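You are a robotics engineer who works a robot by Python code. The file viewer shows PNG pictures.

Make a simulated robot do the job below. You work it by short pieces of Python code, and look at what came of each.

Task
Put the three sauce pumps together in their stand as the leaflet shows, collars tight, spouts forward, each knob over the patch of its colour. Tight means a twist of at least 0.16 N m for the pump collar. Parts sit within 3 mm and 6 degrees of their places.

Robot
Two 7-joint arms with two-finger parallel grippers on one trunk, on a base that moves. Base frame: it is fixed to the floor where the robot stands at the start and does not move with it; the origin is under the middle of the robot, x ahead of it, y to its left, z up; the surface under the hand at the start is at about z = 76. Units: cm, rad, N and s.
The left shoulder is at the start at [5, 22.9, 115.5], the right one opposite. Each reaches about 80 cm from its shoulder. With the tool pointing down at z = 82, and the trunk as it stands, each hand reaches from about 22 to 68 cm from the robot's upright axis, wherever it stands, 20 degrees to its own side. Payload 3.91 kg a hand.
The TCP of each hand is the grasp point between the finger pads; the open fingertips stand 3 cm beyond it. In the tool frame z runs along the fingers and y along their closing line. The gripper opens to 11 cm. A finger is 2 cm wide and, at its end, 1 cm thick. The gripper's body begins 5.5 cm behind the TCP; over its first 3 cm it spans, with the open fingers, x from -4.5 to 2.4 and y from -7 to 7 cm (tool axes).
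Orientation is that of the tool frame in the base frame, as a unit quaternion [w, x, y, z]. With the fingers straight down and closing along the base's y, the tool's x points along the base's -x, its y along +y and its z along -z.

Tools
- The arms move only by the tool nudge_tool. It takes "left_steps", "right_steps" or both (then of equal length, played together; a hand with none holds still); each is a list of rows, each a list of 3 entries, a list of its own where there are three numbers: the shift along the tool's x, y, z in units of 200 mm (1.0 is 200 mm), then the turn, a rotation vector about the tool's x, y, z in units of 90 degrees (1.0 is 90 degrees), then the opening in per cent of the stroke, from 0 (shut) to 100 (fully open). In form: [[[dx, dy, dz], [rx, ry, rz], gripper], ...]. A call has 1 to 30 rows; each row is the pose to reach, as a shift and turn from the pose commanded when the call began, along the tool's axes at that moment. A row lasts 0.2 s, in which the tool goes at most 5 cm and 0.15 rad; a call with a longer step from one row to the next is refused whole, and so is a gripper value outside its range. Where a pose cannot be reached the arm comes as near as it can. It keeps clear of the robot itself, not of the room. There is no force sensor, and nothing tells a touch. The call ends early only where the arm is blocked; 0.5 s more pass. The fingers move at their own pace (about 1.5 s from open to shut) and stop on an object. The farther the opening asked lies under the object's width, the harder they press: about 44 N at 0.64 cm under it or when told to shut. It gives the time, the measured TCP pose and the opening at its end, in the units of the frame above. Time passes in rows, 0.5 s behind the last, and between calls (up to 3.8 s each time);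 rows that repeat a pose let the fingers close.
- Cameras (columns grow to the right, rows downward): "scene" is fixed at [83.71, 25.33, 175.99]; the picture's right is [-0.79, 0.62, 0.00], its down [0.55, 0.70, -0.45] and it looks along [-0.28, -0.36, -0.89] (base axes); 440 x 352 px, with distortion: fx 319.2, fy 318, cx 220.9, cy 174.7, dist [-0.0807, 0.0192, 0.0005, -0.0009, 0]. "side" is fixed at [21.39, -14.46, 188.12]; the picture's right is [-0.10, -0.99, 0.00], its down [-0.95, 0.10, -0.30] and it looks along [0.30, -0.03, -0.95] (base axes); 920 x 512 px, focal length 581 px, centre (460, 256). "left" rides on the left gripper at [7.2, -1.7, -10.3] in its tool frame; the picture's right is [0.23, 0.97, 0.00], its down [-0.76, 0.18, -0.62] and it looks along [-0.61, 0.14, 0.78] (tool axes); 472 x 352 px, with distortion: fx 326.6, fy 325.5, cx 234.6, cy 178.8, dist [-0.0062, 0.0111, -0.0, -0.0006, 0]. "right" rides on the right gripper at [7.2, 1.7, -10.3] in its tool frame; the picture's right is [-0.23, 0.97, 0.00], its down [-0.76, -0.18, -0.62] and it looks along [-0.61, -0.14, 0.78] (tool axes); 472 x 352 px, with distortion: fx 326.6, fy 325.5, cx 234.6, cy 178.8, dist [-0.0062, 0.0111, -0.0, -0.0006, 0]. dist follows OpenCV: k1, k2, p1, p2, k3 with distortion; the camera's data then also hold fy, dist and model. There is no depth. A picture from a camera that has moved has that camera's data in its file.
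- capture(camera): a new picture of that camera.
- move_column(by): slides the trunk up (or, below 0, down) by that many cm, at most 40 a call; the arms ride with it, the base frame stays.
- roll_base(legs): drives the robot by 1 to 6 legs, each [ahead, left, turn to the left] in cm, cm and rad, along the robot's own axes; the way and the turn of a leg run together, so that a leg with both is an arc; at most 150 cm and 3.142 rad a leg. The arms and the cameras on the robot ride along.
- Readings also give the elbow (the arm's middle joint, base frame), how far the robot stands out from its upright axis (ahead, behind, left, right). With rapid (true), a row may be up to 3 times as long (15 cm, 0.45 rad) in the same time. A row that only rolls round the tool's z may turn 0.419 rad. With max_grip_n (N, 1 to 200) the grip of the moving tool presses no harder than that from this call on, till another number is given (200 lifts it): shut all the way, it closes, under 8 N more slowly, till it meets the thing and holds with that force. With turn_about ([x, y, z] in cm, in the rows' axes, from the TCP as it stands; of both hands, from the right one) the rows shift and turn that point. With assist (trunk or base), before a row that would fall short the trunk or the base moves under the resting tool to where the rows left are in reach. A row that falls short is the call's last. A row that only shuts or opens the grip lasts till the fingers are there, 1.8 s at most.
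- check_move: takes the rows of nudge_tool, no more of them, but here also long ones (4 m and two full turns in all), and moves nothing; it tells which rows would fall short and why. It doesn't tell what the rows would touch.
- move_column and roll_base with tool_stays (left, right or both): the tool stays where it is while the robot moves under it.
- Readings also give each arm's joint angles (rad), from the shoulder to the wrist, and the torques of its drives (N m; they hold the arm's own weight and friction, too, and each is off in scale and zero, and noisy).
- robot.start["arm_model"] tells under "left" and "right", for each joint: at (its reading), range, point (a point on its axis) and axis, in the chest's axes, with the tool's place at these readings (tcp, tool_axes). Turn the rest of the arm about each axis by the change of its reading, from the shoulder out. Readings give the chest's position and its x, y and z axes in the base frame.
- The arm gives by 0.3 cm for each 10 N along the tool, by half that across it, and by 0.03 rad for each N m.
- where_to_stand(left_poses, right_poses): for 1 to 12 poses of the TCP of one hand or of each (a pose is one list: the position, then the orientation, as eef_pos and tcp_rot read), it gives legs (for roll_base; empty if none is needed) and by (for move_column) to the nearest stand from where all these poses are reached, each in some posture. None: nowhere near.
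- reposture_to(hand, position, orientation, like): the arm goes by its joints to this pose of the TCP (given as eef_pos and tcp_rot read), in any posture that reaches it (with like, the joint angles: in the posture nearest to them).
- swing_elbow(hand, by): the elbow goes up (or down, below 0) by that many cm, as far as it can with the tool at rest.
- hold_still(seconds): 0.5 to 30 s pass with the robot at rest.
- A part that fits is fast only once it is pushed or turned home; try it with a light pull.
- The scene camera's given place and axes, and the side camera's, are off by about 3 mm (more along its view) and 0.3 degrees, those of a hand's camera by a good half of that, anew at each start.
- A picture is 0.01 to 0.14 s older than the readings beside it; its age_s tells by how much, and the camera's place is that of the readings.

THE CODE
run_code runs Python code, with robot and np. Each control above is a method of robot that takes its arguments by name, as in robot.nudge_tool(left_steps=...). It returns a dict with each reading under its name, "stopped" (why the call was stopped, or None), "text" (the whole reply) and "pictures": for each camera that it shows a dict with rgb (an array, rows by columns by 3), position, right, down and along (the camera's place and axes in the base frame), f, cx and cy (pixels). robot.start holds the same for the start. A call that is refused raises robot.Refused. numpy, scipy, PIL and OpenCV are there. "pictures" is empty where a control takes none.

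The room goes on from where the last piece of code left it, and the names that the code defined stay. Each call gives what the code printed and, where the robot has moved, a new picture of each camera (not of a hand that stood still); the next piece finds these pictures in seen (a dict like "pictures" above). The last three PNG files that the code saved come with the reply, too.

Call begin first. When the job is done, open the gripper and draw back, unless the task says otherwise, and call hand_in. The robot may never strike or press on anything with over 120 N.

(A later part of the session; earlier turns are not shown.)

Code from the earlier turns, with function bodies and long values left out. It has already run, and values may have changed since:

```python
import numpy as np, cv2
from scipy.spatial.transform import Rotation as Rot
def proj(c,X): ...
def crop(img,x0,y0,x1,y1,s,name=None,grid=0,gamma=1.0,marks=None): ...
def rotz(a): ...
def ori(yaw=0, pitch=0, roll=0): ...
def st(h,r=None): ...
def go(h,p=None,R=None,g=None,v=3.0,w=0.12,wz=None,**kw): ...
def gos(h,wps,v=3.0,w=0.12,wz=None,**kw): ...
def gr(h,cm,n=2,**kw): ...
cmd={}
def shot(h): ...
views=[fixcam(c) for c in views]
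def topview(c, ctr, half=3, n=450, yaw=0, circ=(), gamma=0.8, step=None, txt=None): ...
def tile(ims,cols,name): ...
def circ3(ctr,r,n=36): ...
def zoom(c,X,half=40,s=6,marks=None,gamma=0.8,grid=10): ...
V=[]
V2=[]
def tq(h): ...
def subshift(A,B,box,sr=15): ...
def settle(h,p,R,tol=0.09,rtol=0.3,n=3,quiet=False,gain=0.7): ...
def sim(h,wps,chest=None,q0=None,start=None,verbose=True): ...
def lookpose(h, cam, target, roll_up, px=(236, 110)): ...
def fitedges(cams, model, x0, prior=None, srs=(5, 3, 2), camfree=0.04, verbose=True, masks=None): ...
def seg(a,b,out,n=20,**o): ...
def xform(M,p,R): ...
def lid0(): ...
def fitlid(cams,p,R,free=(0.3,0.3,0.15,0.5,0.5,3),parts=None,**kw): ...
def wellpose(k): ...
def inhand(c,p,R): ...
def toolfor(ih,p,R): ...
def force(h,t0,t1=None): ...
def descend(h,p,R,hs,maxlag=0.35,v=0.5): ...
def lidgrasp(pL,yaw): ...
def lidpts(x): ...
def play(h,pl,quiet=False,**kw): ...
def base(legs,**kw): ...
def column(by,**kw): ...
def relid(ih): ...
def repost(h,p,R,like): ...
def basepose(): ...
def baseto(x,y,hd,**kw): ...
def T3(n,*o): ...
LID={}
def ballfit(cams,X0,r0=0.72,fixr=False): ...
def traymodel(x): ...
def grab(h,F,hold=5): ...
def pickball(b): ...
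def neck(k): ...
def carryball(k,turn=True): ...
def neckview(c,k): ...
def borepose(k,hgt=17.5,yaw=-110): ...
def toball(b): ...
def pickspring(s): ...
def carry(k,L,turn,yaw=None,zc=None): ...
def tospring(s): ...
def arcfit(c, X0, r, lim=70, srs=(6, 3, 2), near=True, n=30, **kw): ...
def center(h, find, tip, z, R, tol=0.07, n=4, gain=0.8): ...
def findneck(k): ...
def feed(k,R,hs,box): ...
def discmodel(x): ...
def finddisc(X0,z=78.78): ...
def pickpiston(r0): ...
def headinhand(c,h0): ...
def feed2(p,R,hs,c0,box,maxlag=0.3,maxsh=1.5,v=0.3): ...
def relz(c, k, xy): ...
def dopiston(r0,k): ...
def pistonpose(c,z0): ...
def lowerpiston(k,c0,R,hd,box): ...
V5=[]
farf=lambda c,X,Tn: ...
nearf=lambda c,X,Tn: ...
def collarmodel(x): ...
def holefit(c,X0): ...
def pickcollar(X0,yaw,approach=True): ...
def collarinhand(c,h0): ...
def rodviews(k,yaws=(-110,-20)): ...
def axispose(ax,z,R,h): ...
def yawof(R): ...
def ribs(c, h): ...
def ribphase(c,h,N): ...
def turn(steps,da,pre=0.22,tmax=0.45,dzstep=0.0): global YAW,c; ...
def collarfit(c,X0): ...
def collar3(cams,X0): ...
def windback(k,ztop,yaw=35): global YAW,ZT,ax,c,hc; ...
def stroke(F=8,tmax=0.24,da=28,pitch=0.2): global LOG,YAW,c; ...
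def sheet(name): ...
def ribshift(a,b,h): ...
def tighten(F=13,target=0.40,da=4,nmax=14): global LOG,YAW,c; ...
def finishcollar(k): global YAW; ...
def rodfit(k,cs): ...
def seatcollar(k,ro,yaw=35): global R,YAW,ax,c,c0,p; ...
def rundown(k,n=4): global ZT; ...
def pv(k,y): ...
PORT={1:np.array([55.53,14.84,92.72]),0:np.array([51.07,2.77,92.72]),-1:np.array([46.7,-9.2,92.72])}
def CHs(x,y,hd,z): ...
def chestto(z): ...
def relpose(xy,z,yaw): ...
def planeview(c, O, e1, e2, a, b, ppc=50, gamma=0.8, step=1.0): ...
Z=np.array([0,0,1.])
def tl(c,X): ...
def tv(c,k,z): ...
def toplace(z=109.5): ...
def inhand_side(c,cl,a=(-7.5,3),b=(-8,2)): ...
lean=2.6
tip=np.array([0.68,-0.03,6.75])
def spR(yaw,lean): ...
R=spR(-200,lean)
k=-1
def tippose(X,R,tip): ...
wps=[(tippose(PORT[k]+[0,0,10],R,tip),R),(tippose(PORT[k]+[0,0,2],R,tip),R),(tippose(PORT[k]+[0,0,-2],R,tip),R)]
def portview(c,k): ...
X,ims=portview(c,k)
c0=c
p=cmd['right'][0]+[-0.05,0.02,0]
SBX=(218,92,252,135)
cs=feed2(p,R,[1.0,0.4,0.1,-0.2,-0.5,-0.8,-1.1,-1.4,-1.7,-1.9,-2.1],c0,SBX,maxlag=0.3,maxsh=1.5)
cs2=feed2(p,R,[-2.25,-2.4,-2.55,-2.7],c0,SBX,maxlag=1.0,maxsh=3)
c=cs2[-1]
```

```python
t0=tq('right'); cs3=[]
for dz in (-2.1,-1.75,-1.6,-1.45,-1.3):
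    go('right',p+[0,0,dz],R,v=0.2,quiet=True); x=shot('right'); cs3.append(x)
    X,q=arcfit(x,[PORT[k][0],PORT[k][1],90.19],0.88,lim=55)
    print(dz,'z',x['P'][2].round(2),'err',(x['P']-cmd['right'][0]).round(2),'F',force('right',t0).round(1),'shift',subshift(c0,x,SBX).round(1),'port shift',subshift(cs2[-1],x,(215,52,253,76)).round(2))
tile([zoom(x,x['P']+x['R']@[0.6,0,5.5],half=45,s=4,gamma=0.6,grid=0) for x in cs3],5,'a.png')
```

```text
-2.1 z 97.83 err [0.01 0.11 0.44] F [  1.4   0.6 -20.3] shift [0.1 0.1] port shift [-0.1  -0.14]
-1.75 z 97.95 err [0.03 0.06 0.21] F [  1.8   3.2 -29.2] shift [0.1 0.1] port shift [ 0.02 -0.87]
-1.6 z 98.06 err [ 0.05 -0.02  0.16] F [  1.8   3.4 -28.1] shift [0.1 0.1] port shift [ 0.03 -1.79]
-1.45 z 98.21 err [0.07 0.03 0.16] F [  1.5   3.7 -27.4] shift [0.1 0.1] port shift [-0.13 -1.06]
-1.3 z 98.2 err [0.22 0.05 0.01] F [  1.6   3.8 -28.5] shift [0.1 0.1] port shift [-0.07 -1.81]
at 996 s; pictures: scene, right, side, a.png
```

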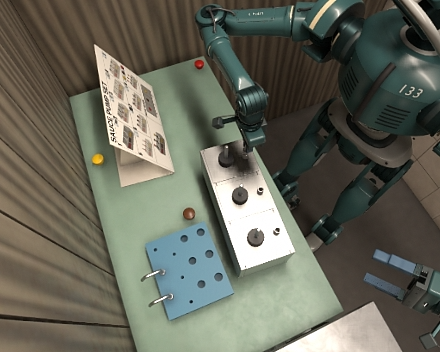

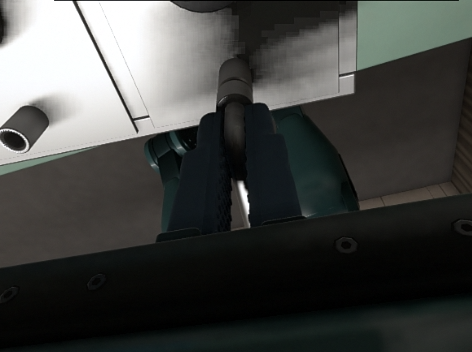

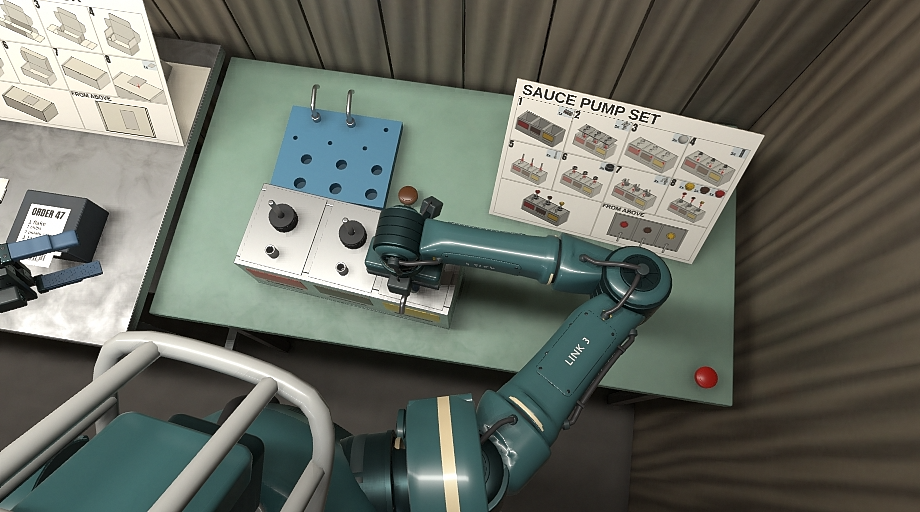

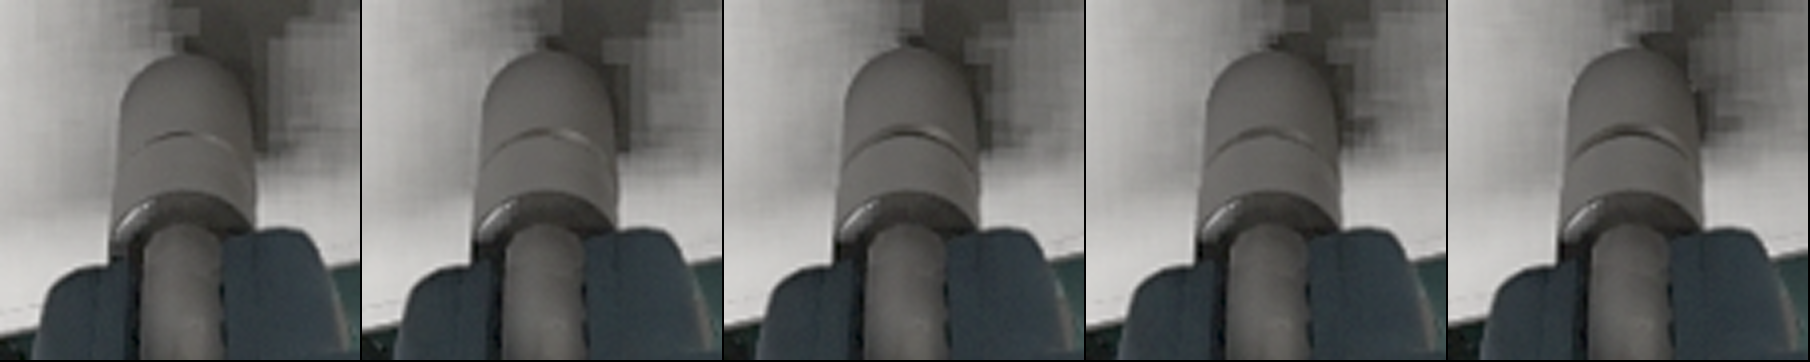

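```python
go('right',p+[0,0,-2.05],R,v=0.25,quiet=True); c=shot('right'); st('right'); cl=shot('left')
def facing(c,X,a=(-2,2),b=(-3.5,3),ppc=80,step=0.5,gamma=0.8):
    d=np.array(X)-c['position']; d[2]=0; d/=np.linalg.norm(d)
    return planeview(c,X,np.cross(d,Z),Z,a,b,ppc=ppc,step=step,gamma=gamma)
tile([facing(cl,PORT[1]),facing(cl,PORT[0]),facing(cl,PORT[-1]),facing(c,PORT[0])],4,'a.png')
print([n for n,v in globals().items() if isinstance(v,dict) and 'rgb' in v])
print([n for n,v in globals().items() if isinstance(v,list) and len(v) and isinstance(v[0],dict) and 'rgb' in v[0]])
import os; print(sorted(os.listdir('.')))
```

```text
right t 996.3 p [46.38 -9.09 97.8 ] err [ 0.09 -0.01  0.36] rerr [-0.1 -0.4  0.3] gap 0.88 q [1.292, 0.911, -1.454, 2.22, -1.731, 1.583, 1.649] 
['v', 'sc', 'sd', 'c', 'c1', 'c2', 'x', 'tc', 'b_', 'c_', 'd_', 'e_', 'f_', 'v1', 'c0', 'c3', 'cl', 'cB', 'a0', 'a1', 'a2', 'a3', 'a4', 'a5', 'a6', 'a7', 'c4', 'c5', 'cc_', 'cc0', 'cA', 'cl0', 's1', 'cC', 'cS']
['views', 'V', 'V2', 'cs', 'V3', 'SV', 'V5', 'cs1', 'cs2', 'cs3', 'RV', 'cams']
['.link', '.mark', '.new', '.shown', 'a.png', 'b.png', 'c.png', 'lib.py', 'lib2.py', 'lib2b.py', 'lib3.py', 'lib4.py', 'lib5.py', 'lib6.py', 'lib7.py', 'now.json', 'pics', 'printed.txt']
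at 996 s; pictures: scene, right, side, a.png
```

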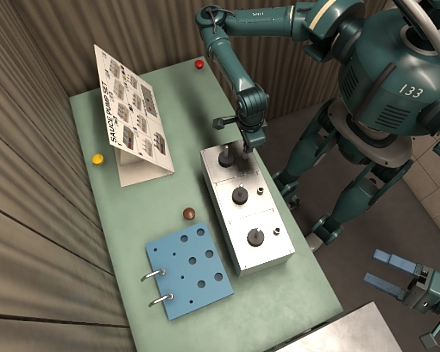

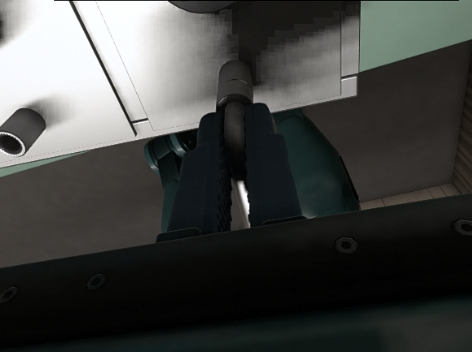

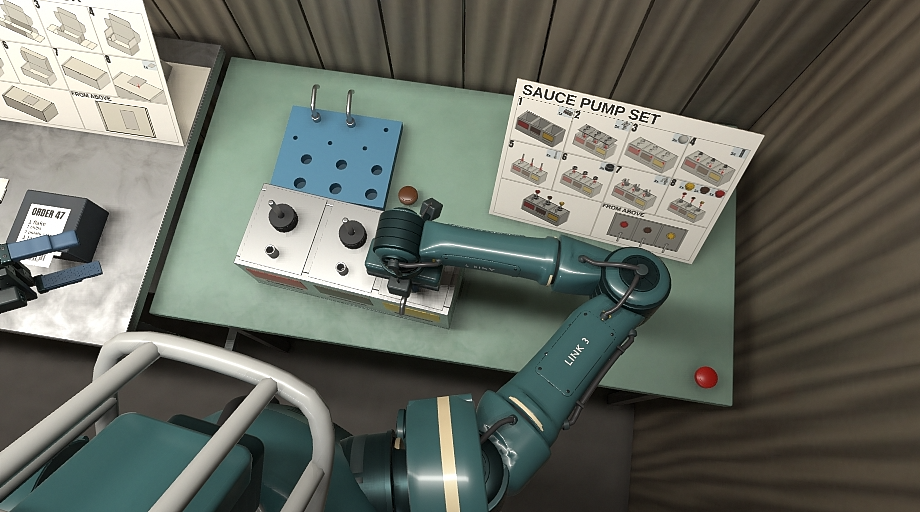

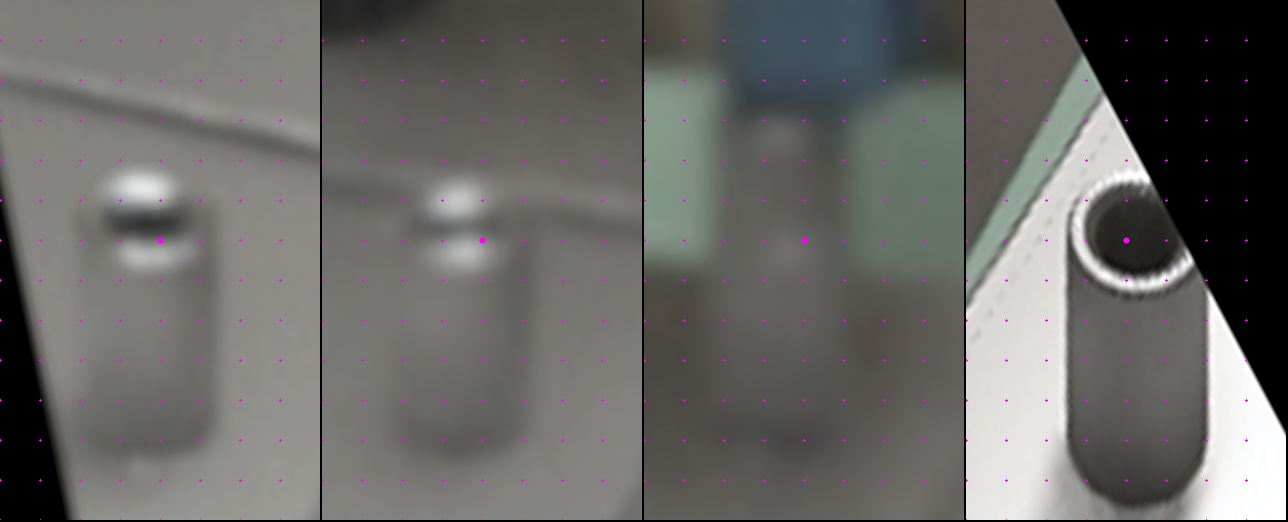

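```python
print(len(views),len(V),len(V2),len(V5), sorted(os.listdir('pics'))[:10], len(os.listdir('pics')))
allv=[(n,i,c_) for n in ('views','V','V2','V5') for i,c_ in enumerate(globals()[n])]+[(n,0,globals()[n]) for n in ('v','b_','c_','d_','e_','f_','v1','s1','tc')]
ims=[]
for n,i,cc in allv:
    im=cv2.resize(cc['rgb'],(236,176)).copy(); cv2.putText(im,f'{n}{i}',(3,14),0,0.5,(255,255,0),1); ims.append(im)
tile(ims,8,'a.png')
```

```text
11 4 6 4 ['000_left.json', '000_left.png', '000_right.json', '000_right.png', '000_scene.json', '000_scene.png', '000_side.json', '000_side.png', '001_left.json', '001_left.png'] 2218
at 996 s; pictures: a.png
```

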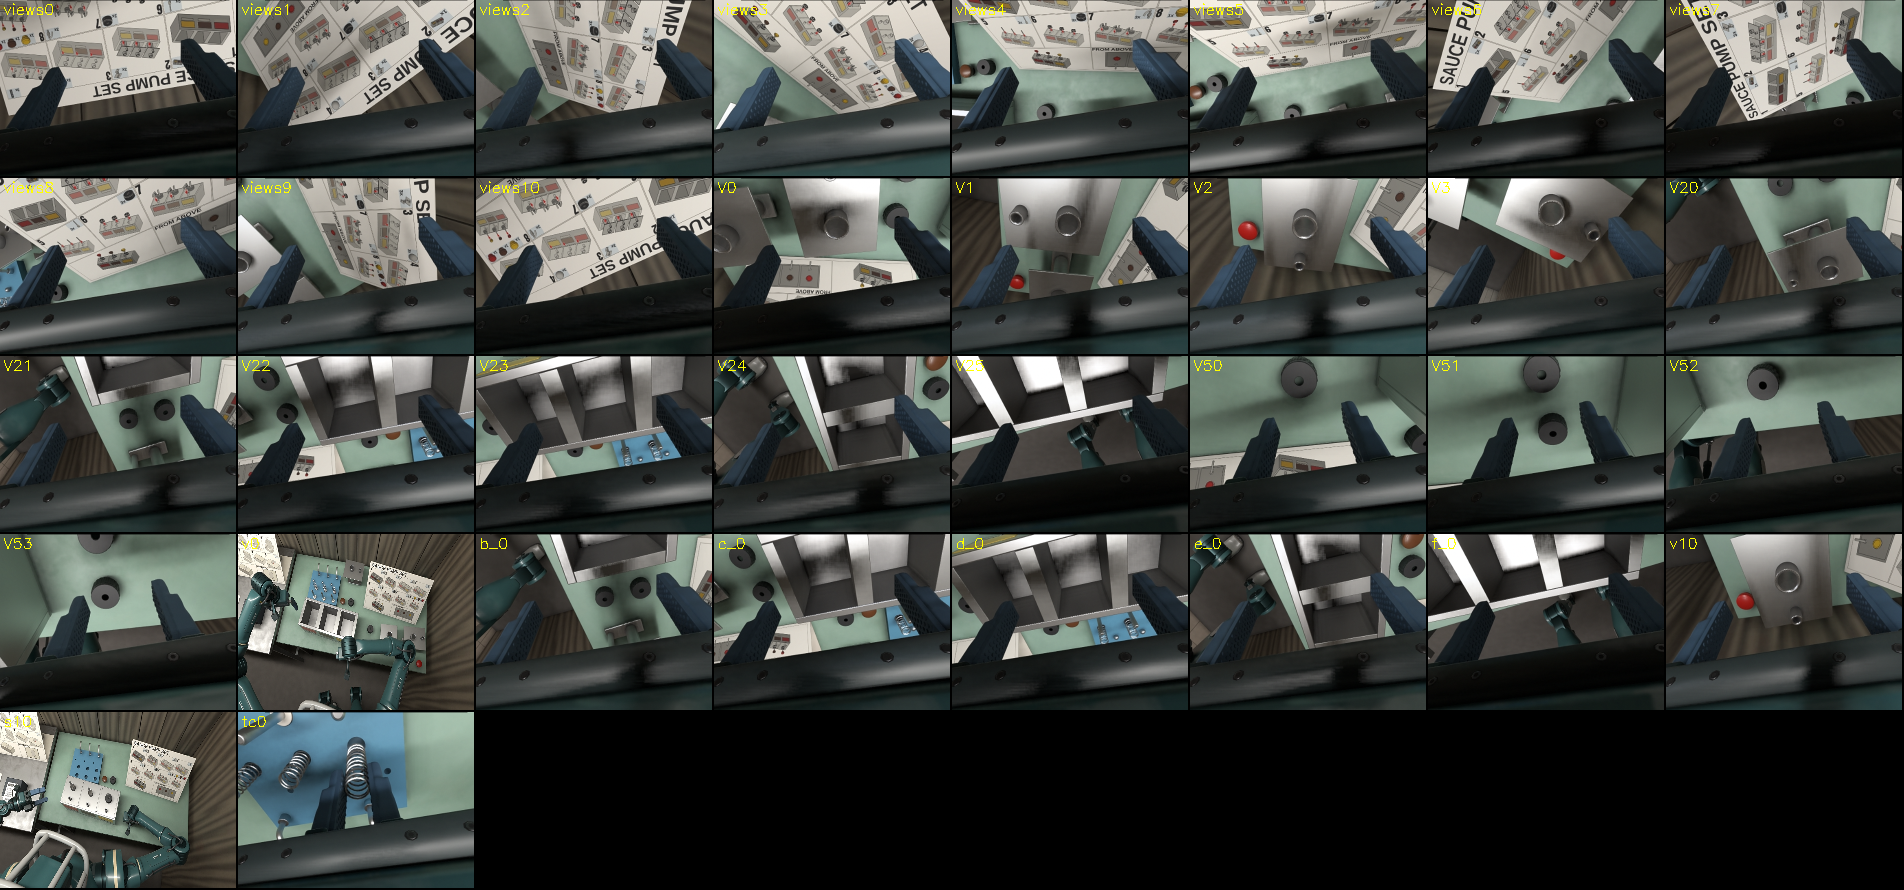

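```python
A_=np.array([78.9,-30.2,102.5]); B_=np.array([63.9,-69.4,102.4]); C_=np.array([64.8,-24.9,76.4])
ea=(B_-A_)/np.linalg.norm(B_-A_); eb=A_-C_; eb-=ea*(eb@ea); eb/=np.linalg.norm(eb)
tile([planeview(views[i],A_,ea,eb,(10,42.5),(-22,-11),ppc=50,step=0,gamma=0.9) for i in (2,3,10)],1,'a.png')
```

```text
at 996 s; pictures: a.png
```

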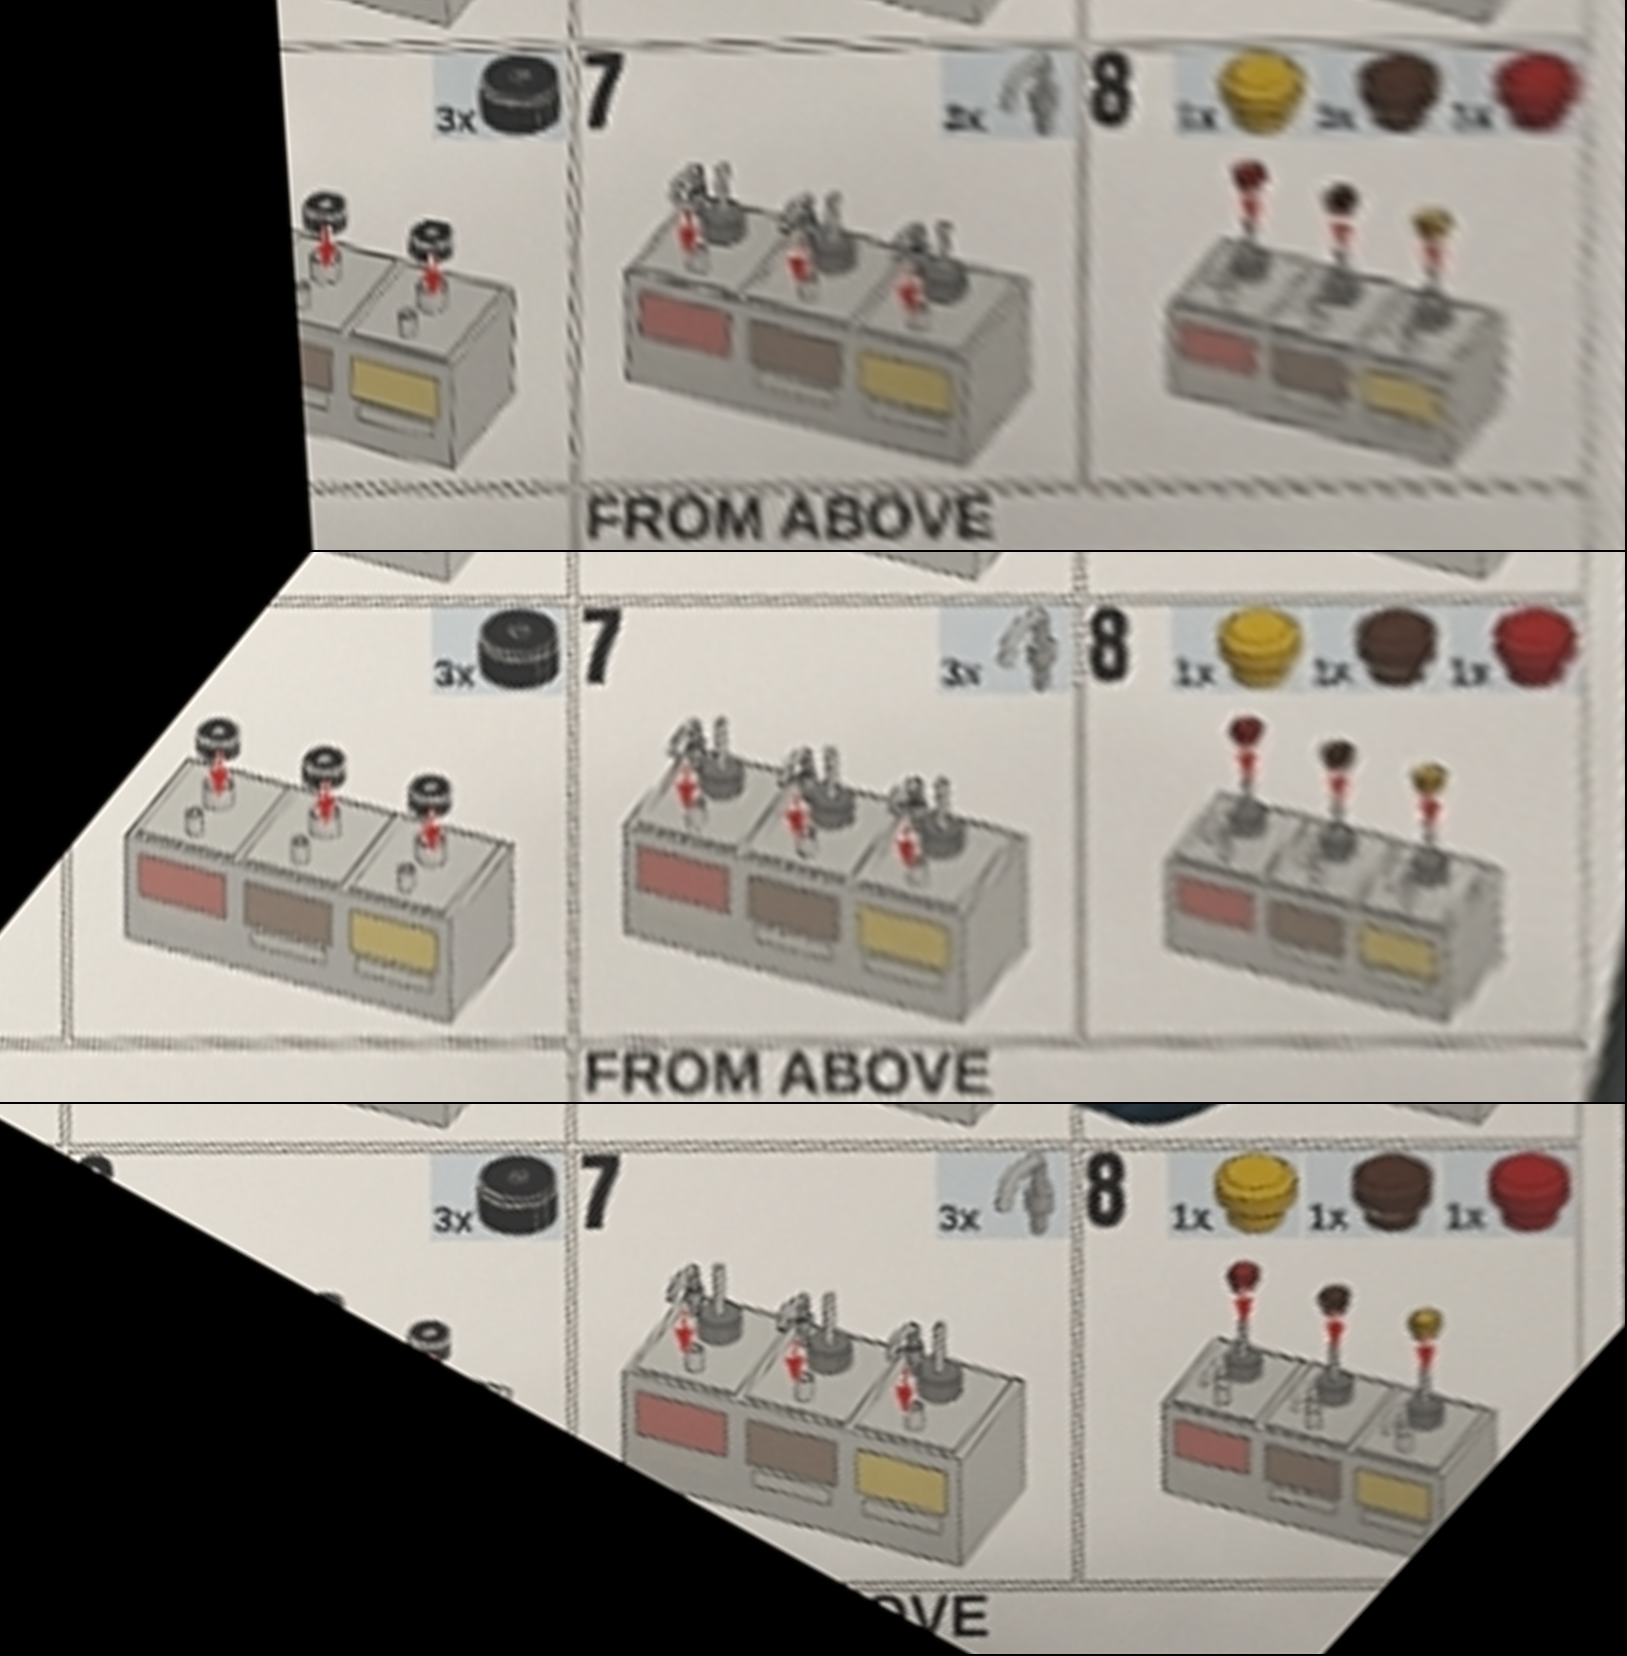

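```python
go('right',p+[0,0,-1.9],R,v=0.25,quiet=True); cA=shot('right')
gr('right',1.6,n=3,quiet=True); cB=shot('right'); gr('right',3.2,n=3,quiet=True); cC=shot('right')
print([x['gap'] for x in (cA,cB,cC)], subshift(cA,cC,(222,90,246,135)))
go('right',cmd['right'][0]+[0,0,8],None,v=1.5,quiet=True); gr('right',10,n=4,quiet=True); cD=shot('right'); st('right')
tile([zoom(x,x['P']+x['R']@[0.6,0,3.5],half=70,s=3.3,gamma=0.6,grid=0) for x in (cA,cB,cC)],3,'a.png')
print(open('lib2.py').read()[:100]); 
import subprocess; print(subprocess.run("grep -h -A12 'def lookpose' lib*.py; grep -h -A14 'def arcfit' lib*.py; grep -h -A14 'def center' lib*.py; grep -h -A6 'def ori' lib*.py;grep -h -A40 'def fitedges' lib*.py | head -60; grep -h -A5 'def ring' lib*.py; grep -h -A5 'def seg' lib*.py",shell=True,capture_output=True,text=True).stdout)
```

```text
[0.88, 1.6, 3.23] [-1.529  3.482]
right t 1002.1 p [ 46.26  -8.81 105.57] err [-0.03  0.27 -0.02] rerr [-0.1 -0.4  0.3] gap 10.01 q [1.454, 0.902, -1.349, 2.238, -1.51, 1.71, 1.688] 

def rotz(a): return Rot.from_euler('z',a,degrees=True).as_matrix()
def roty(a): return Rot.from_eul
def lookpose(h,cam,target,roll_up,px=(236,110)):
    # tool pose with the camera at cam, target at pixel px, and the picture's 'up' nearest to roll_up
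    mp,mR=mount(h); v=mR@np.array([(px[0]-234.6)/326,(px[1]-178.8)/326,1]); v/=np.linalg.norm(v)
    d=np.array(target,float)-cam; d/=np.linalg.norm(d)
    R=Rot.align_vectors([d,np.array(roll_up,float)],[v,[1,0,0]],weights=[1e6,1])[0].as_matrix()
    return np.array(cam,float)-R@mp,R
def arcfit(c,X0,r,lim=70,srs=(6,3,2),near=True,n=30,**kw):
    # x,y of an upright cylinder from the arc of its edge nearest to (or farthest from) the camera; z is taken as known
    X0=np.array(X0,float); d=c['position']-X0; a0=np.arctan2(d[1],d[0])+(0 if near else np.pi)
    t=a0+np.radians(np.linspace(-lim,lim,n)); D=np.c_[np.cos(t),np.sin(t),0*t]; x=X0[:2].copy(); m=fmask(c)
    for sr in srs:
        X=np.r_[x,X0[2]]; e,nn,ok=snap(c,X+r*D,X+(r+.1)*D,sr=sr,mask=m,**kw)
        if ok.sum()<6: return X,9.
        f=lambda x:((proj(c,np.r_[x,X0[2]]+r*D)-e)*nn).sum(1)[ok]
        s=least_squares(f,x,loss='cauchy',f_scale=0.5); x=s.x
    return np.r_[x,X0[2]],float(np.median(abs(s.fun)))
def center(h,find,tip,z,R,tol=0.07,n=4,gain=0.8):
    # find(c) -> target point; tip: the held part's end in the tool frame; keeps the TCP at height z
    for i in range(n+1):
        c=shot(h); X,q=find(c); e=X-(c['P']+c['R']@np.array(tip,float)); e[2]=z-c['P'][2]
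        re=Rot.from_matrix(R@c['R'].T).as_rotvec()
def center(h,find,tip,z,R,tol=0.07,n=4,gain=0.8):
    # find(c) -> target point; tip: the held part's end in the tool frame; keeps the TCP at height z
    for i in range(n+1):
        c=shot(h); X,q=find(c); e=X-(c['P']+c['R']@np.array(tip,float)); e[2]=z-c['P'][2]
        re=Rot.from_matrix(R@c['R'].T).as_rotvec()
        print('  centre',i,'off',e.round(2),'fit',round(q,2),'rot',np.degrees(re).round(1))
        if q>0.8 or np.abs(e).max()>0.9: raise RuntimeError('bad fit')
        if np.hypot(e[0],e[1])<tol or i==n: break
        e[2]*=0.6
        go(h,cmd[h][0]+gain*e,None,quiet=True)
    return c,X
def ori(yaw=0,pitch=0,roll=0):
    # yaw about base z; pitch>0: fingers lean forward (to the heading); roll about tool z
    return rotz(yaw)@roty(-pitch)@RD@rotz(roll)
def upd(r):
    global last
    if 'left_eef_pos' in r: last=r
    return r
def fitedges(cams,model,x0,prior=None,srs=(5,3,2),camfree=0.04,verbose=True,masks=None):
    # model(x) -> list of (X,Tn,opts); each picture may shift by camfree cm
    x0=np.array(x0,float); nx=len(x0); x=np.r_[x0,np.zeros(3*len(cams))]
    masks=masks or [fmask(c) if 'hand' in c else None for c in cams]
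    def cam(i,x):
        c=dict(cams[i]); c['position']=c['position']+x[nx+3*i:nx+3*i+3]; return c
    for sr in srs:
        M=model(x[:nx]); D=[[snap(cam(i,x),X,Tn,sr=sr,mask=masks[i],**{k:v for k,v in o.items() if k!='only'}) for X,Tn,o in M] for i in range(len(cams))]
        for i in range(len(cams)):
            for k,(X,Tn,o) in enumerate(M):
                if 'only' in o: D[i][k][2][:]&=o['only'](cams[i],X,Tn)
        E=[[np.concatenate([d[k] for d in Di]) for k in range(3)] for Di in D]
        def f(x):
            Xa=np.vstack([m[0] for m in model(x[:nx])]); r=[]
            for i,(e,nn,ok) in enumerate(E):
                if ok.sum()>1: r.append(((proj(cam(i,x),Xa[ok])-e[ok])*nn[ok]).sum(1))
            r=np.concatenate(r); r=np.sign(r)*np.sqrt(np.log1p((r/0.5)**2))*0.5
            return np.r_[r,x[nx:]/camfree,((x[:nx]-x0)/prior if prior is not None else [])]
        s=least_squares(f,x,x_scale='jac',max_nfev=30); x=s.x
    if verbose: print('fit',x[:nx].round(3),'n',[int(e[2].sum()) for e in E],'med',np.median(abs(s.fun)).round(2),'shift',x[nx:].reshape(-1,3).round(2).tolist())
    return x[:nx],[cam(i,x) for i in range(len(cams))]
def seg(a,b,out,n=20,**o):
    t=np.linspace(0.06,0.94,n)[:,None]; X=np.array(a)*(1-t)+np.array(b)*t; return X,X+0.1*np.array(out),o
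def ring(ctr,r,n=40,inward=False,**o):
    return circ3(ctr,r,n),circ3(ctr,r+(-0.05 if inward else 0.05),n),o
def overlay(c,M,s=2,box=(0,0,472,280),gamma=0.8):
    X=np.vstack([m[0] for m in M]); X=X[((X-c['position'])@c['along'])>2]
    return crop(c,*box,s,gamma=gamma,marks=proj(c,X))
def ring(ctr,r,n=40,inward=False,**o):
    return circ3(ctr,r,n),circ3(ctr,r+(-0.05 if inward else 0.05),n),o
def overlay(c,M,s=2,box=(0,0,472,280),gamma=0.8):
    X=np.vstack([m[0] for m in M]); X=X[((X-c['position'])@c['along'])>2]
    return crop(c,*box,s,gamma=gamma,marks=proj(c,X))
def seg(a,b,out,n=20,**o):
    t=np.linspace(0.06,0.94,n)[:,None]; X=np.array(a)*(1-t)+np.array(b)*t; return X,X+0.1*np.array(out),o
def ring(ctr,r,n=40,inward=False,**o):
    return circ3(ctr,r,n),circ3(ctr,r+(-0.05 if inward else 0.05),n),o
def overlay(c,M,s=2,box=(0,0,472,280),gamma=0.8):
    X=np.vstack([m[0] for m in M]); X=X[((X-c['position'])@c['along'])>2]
at 1002 s; pictures: scene, right, side, a.png
```

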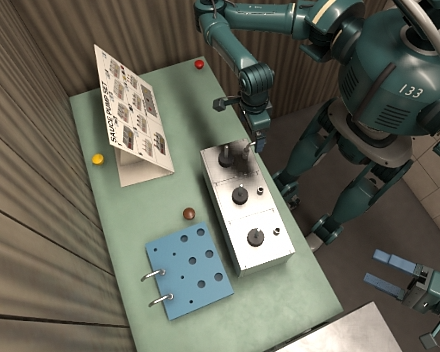

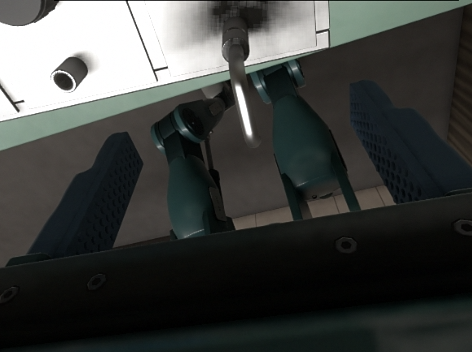

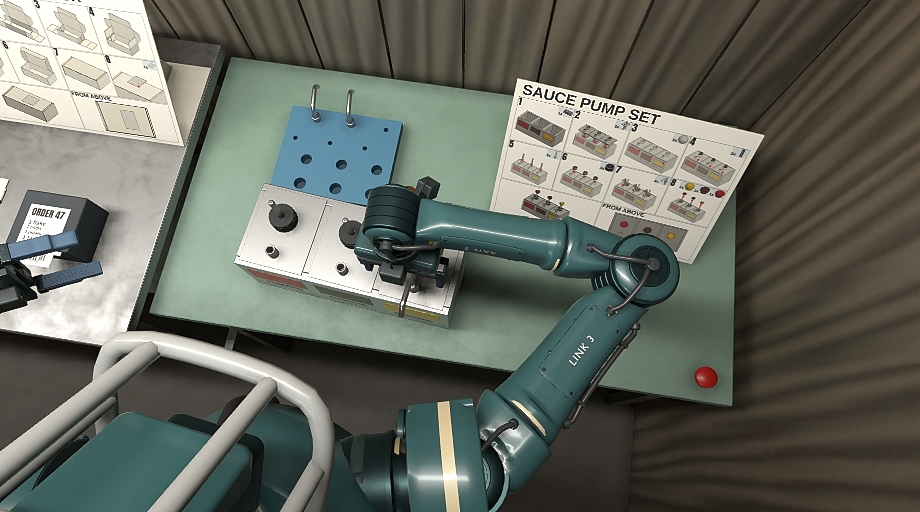

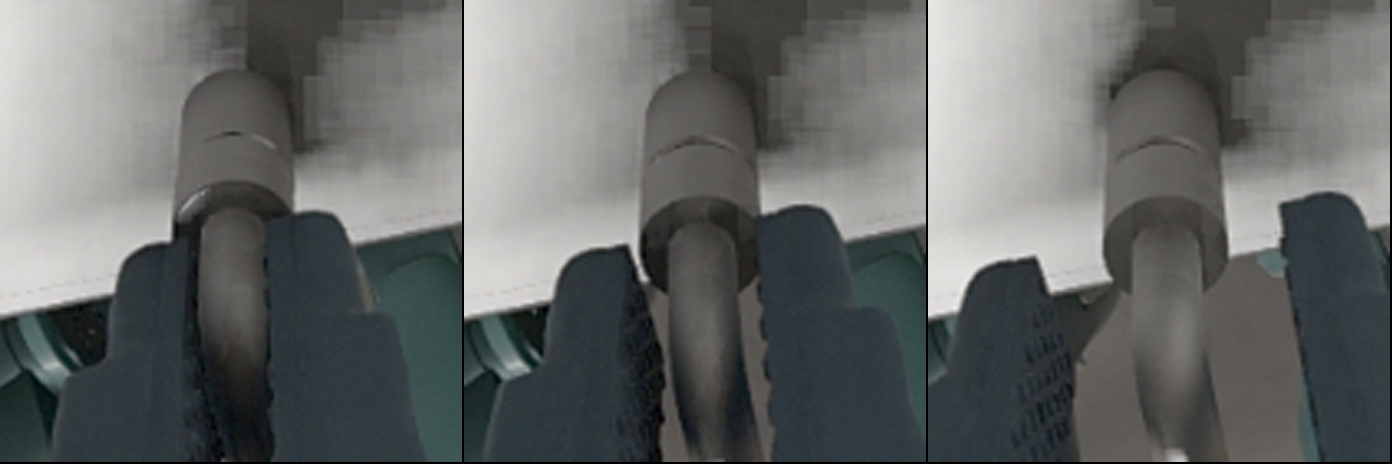

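```python
fw=rotz(160.07)[:,0]; rt=rotz(-109.93)[:,0]
tg=PORT[-1]+[0,0,1.0]
for name,up in (('below',[0,0,-1]),('behind',-fw),('front',fw)):
    cam=tg+22*rt+[0,0,5]
    P_,R_=lookpose('right',cam,tg,up,px=(236,70))
    print(name,P_.round(1),R_[:,2].round(2),[ (P_+R_@[0,y,3]).round(1) for y in (-6.5,6.5)])
    sim('right',[(np.array([46,-22,108.]),ori(-200)),(P_,R_)])
    sim('right',[(np.array([46,-22,108.]),ori(-245)),(P_,R_)])
```

```text
below [ 44.2 -18.2  99.3] [ 0.21  0.82 -0.54] [array([ 51.1, -17.5,  97.4]), array([ 38.6, -13.9,  98. ])]
q [ 1.47  1.33 -1.28  2.24 -1.47  1.74  1.27] worst 0.0 elbow [ 26.6 -44.4 121.7] wrist [ 46. -22. 127.]
q [ 1.09  1.68 -1.59  2.16 -0.61  0.69  1.6 ] worst 0.02 elbow [ 16.1 -45.8 122.8] wrist [ 40.2 -33.7 109.5]
q [ 1.48  1.33 -1.29  2.24 -1.46  1.74  2.06] worst 0.0 elbow [ 26.6 -44.4 121.8] wrist [ 46. -22. 127.]
q [ 1.13  1.68 -1.63  2.16 -0.62  0.69  1.6 ] worst 0.01 elbow [ 16.  -45.8 122.6] wrist [ 40.2 -33.7 109.5]
behind [ 40.1 -17.3  96.7] [ 0.62  0.73 -0.28] [array([ 42.8, -13.4, 102.1]), array([ 41.2, -16.9,  89.7])]
q [ 1.47  1.33 -1.28  2.24 -1.47  1.74  1.27] worst 0.0 elbow [ 26.6 -44.4 121.7] wrist [ 46. -22. 127.]
q [ 1.66  1.94 -2.54  2.32  0.14  0.36 -1.03] worst 0.01 elbow [  7.5 -44.2 119.5] wrist [ 28.3 -31.2 102.2]
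q [ 1.48  1.33 -1.29  2.24 -1.46  1.74  2.06] worst 0.0 elbow [ 26.6 -44.4 121.8] wrist [ 46. -22. 127.]
q [ 1.66  1.94 -2.54  2.32  0.15  0.36 -1.04] worst 1.24 elbow [  7.5 -44.2 119.5] wrist [ 28.3 -31.2 102.2]
front [ 46.4 -20.   95.3] [ 0.    0.99 -0.13] [array([ 45.9, -17.8,  88.4]), array([ 46.9, -16.1, 101.3])]
q [ 1.47  1.33 -1.28  2.24 -1.47  1.74  1.27] worst 0.0 elbow [ 26.6 -44.4 121.7] wrist [ 46. -22. 127.]
q [ 0.89  1.36 -1.59  1.62 -0.1   1.22  2.55] worst 0.01 elbow [ 23.9 -44.6 116.8] wrist [ 46.4 -38.8  97.8]
q [ 1.48  1.33 -1.29  2.24 -1.46  1.74  2.06] worst 0.0 elbow [ 26.6 -44.4 121.8] wrist [ 46. -22. 127.]
q [ 0.86  1.36 -1.56  1.62 -0.1   1.23  2.55] worst 0.0 elbow [ 23.8 -44.6 116.7] wrist [ 46.4 -38.8  97.8]
at 1002 s; pictures: none, as the robot has not moved
```

```python
for az,h_,px in ((-100,8,(236,80)),(-105,8,(236,80)),(-110,8,(236,80))):
    cam=tg+20.5*rotz(az)[:,0]+[0,0,h_]
    P_,R_=lookpose('right',cam,tg,[0,0,-1],px=px)
    print(az,P_.round(1),R_[:,2].round(2),[ (P_+R_@[0,y,3]).round(1) for y in (-6.5,6.5)])
    sim('right',[(np.array([48,-20,108.]),ori(-245)),(P_,R_)])
```

```text
-100 [ 46.  -17.1 100.1] [ 0.04  0.74 -0.67] [array([ 52.6, -15.6,  97.7]), array([ 39.7, -14.1,  98.4])]
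q [ 1.49  1.23 -1.3   2.18 -1.48  1.74  2.1 ] worst 0.0 elbow [ 29.6 -43.2 121.6] wrist [ 48. -20. 127.]
q [ 1.11  1.54 -1.42  2.1  -0.92  0.92  1.91] worst 0.01 elbow [ 20.2 -45.7 121. ] wrist [ 45.2 -31.1 112.9]
-105 [ 45.3 -17.  100.1] [ 0.11  0.73 -0.67] [array([ 52. , -16.1,  97.7]), array([ 39.3, -13.5,  98.4])]
q [ 1.49  1.23 -1.3   2.18 -1.48  1.74  2.1 ] worst 0.0 elbow [ 29.6 -43.2 121.6] wrist [ 48. -20. 127.]
q [ 1.11  1.59 -1.45  2.17 -0.95  0.83  1.98] worst 0.01 elbow [ 18.7 -45.8 121.7] wrist [ 43.3 -30.9 112.9]
-110 [ 44.6 -16.8 100.1] [ 0.17  0.72 -0.67] [array([ 51.4, -16.5,  97.7]), array([ 38.9, -12.8,  98.4])]
q [ 1.49  1.23 -1.3   2.18 -1.48  1.74  2.1 ] worst 0.0 elbow [ 29.6 -43.2 121.6] wrist [ 48. -20. 127.]
q [ 1.11  1.64 -1.47  2.23 -0.99  0.74  2.06] worst 0.01 elbow [ 17.3 -45.8 122.3] wrist [ 41.4 -30.5 112.9]
at 1002 s; pictures: none, as the robot has not moved
```

```python
cam=tg+21.7*rotz(-100)[:,0]+[0,0,8]; P_,R_=lookpose('right',cam,tg,[0,0,-1],px=(236,80))
SIDEWP=[(np.array([48,-20,108.]),ori(-245)),(P_+[0,-2,4],R_),(P_,R_)]
sim('right',SIDEWP)
gos('right',SIDEWP,v=3,w=0.13); robot.hold_still(seconds=0.5); cside=shot('right')
tile([facing(cside,PORT[-1],a=(-7.5,2.5),b=(-3.5,6),ppc=90),planeview(cside,PORT[-1],-fw,Z,(-2,2),(-3.5,3.5),ppc=122,step=0.5)],2,'a.png')
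```

```text
q [ 1.49  1.23 -1.3   2.18 -1.48  1.74  2.1 ] worst 0.0 elbow [ 29.6 -43.2 121.6] wrist [ 48. -20. 127.]
q [ 1.2   1.63 -1.39  2.07 -0.81  1.06  1.87] worst 0.02 elbow [ 17.6 -45.8 122.4] wrist [ 44.9 -34.5 116.9]
q [ 1.14  1.57 -1.46  2.08 -0.86  0.94  1.84] worst 0.0 elbow [ 19.4 -45.7 121.4] wrist [ 44.9 -32.5 112.9]
right t 1006.0 p [ 45.66 -18.39 100.42] err [-0.14 -0.17  0.09] rerr [ 0.1 -0.1  0.1] gap 10.01 q [1.093, 1.581, -1.412, 2.089, -0.853, 0.939, 1.829]
at 1006 s; pictures: scene, right, side, a.png
```

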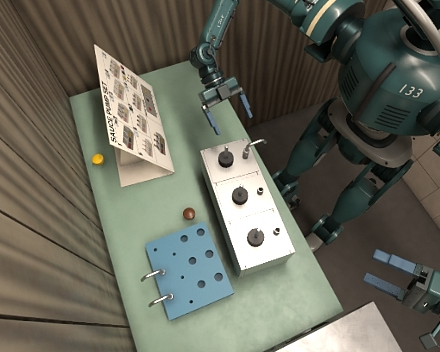

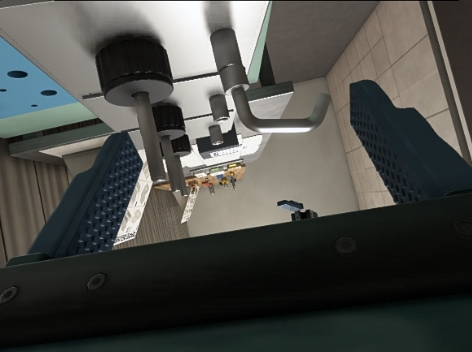

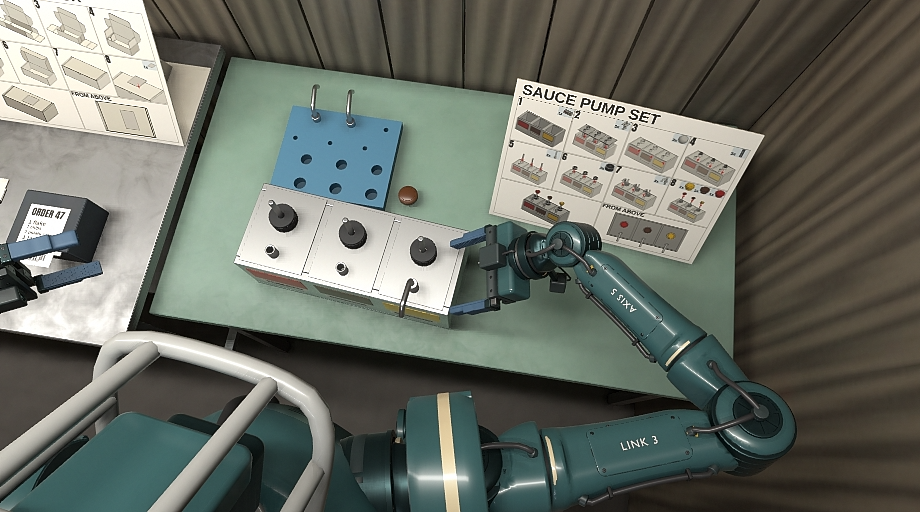

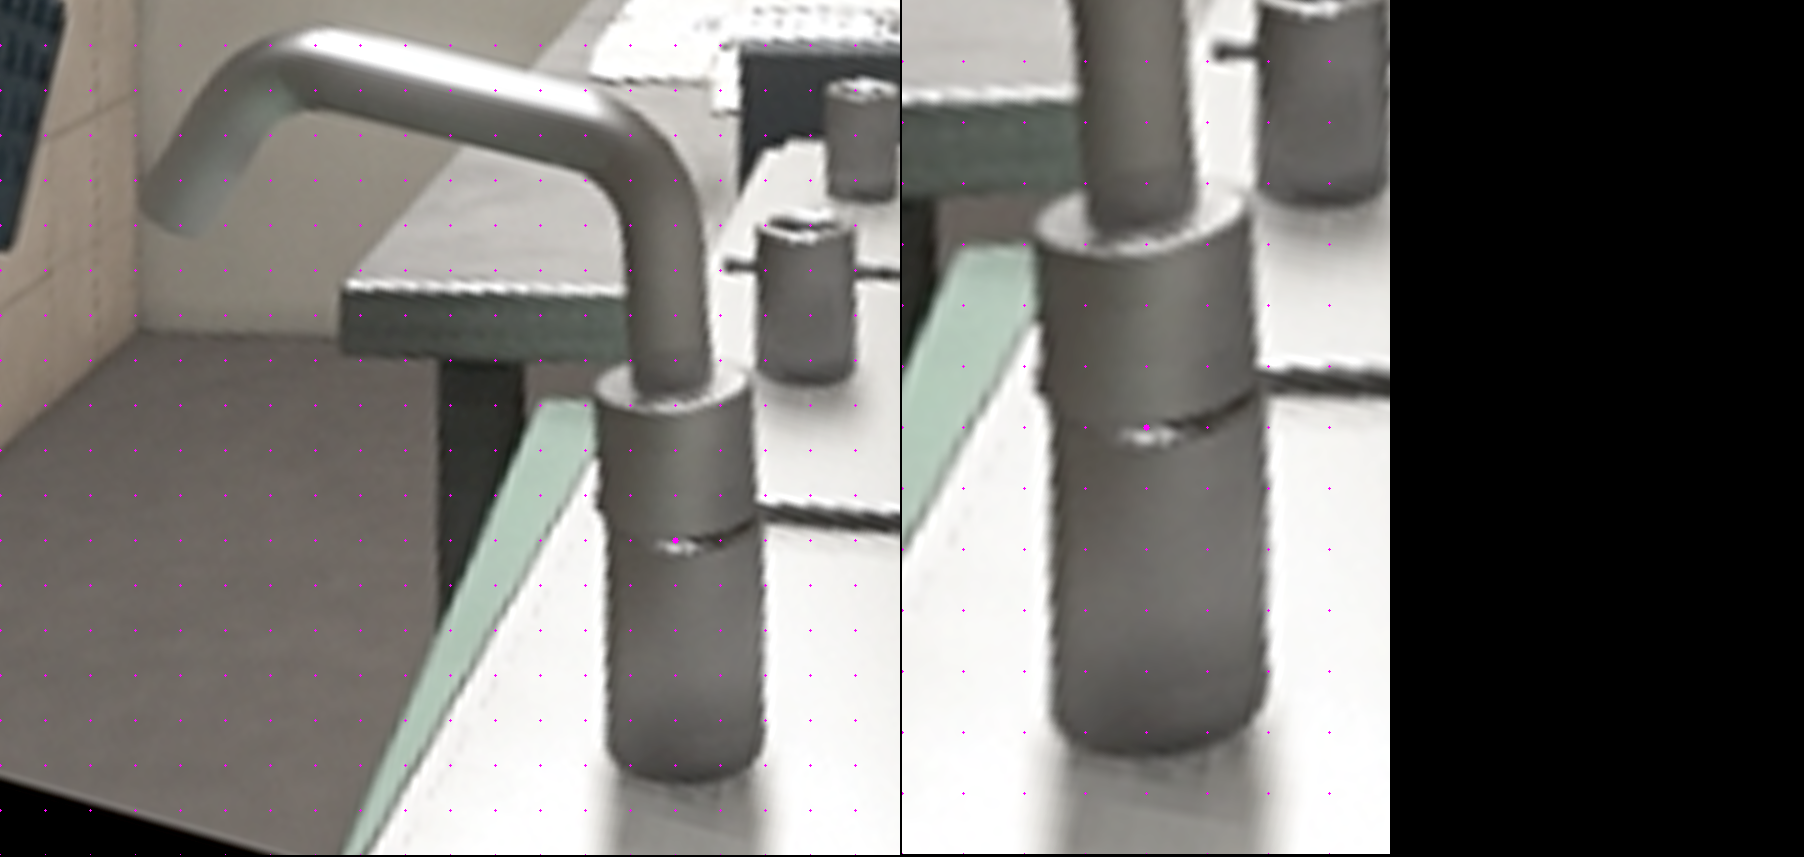

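```python
gos('right',[SIDEWP[1],SIDEWP[0],(np.array([46.7,-12,106.]),ori(-200))],v=3,w=0.13)
def spoutview(k,zt=103.0):
    R=ori(-200); go('right',PORT[k]*[1,1,0]+[0,0,zt]+3.0*fw-1.7*R[:,1],R,v=2,quiet=True); return shot('right')
def spoutyaw(c,k,O=None,dirv=None,z1=97.25):
    dirv=fw if dirv is None else dirv; lat=np.cross(Z,dirv)
    O=(PORT[k]*[1,1,0] if O is None else np.array(O)*[1,1,0])+[0,0,z1]+1.2*dirv; al=dirv*np.cos(np.radians(13.5))+Z*np.sin(np.radians(13.5))
    M=lambda x:[seg(O+(x[0]+sg*x[2])*lat,O+(x[0]+sg*x[2]+2.7*np.tan(np.radians(x[1])))*lat+2.7*al,sg*lat,n=16) for sg in (1,-1)]
    x,cs=fitedges([c],M,[0,0,0.45],camfree=0.0005,verbose=False,srs=(6,4,2))
    return x,crop(c,*(lambda u:(int(u[0])-50,max(0,int(u[1])-100),int(u[0])+50,max(0,int(u[1])-100)+170))(proj(c,O+1.3*al).ravel()),4,gamma=0.7,marks=proj(c,np.vstack([m[0] for m in M(x)])))
c=spoutview(-1); x,im=spoutyaw(c,-1); print(x); st('right')
print({k:np.degrees(np.arctan2(*(PORT[k]-neck(k))[1::-1])).round(1) for k in PORT},{k:np.degrees(np.arctan2(LID[k][1][1,0],LID[k][1][0,0])).round(1) for k in PORT})
tile([im],1,'a.png')
```

```text
right t 1010.5 p [ 46.74 -11.8  106.02] err [0.04 0.2  0.02] rerr [ 0.2 -0.4  0.2] gap 10.01 q [1.442, 0.997, -1.307, 2.258, -1.532, 1.731, 1.609] 
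[-0.087  0.322  0.487]
right t 1011.6 p [ 44.37  -6.62 103.06] err [-0.09 -0.04  0.06] rerr [ 0.2 -0.4  0.2] gap 10.01 q [1.388, 0.831, -1.367, 2.318, -1.623, 1.702, 1.826] 
{1: np.float64(158.3), 0: np.float64(159.3), -1: np.float64(158.5)} {1: np.float64(160.3), 0: np.float64(160.0), -1: np.float64(160.3)}
at 1012 s; pictures: scene, right, side, a.png
```

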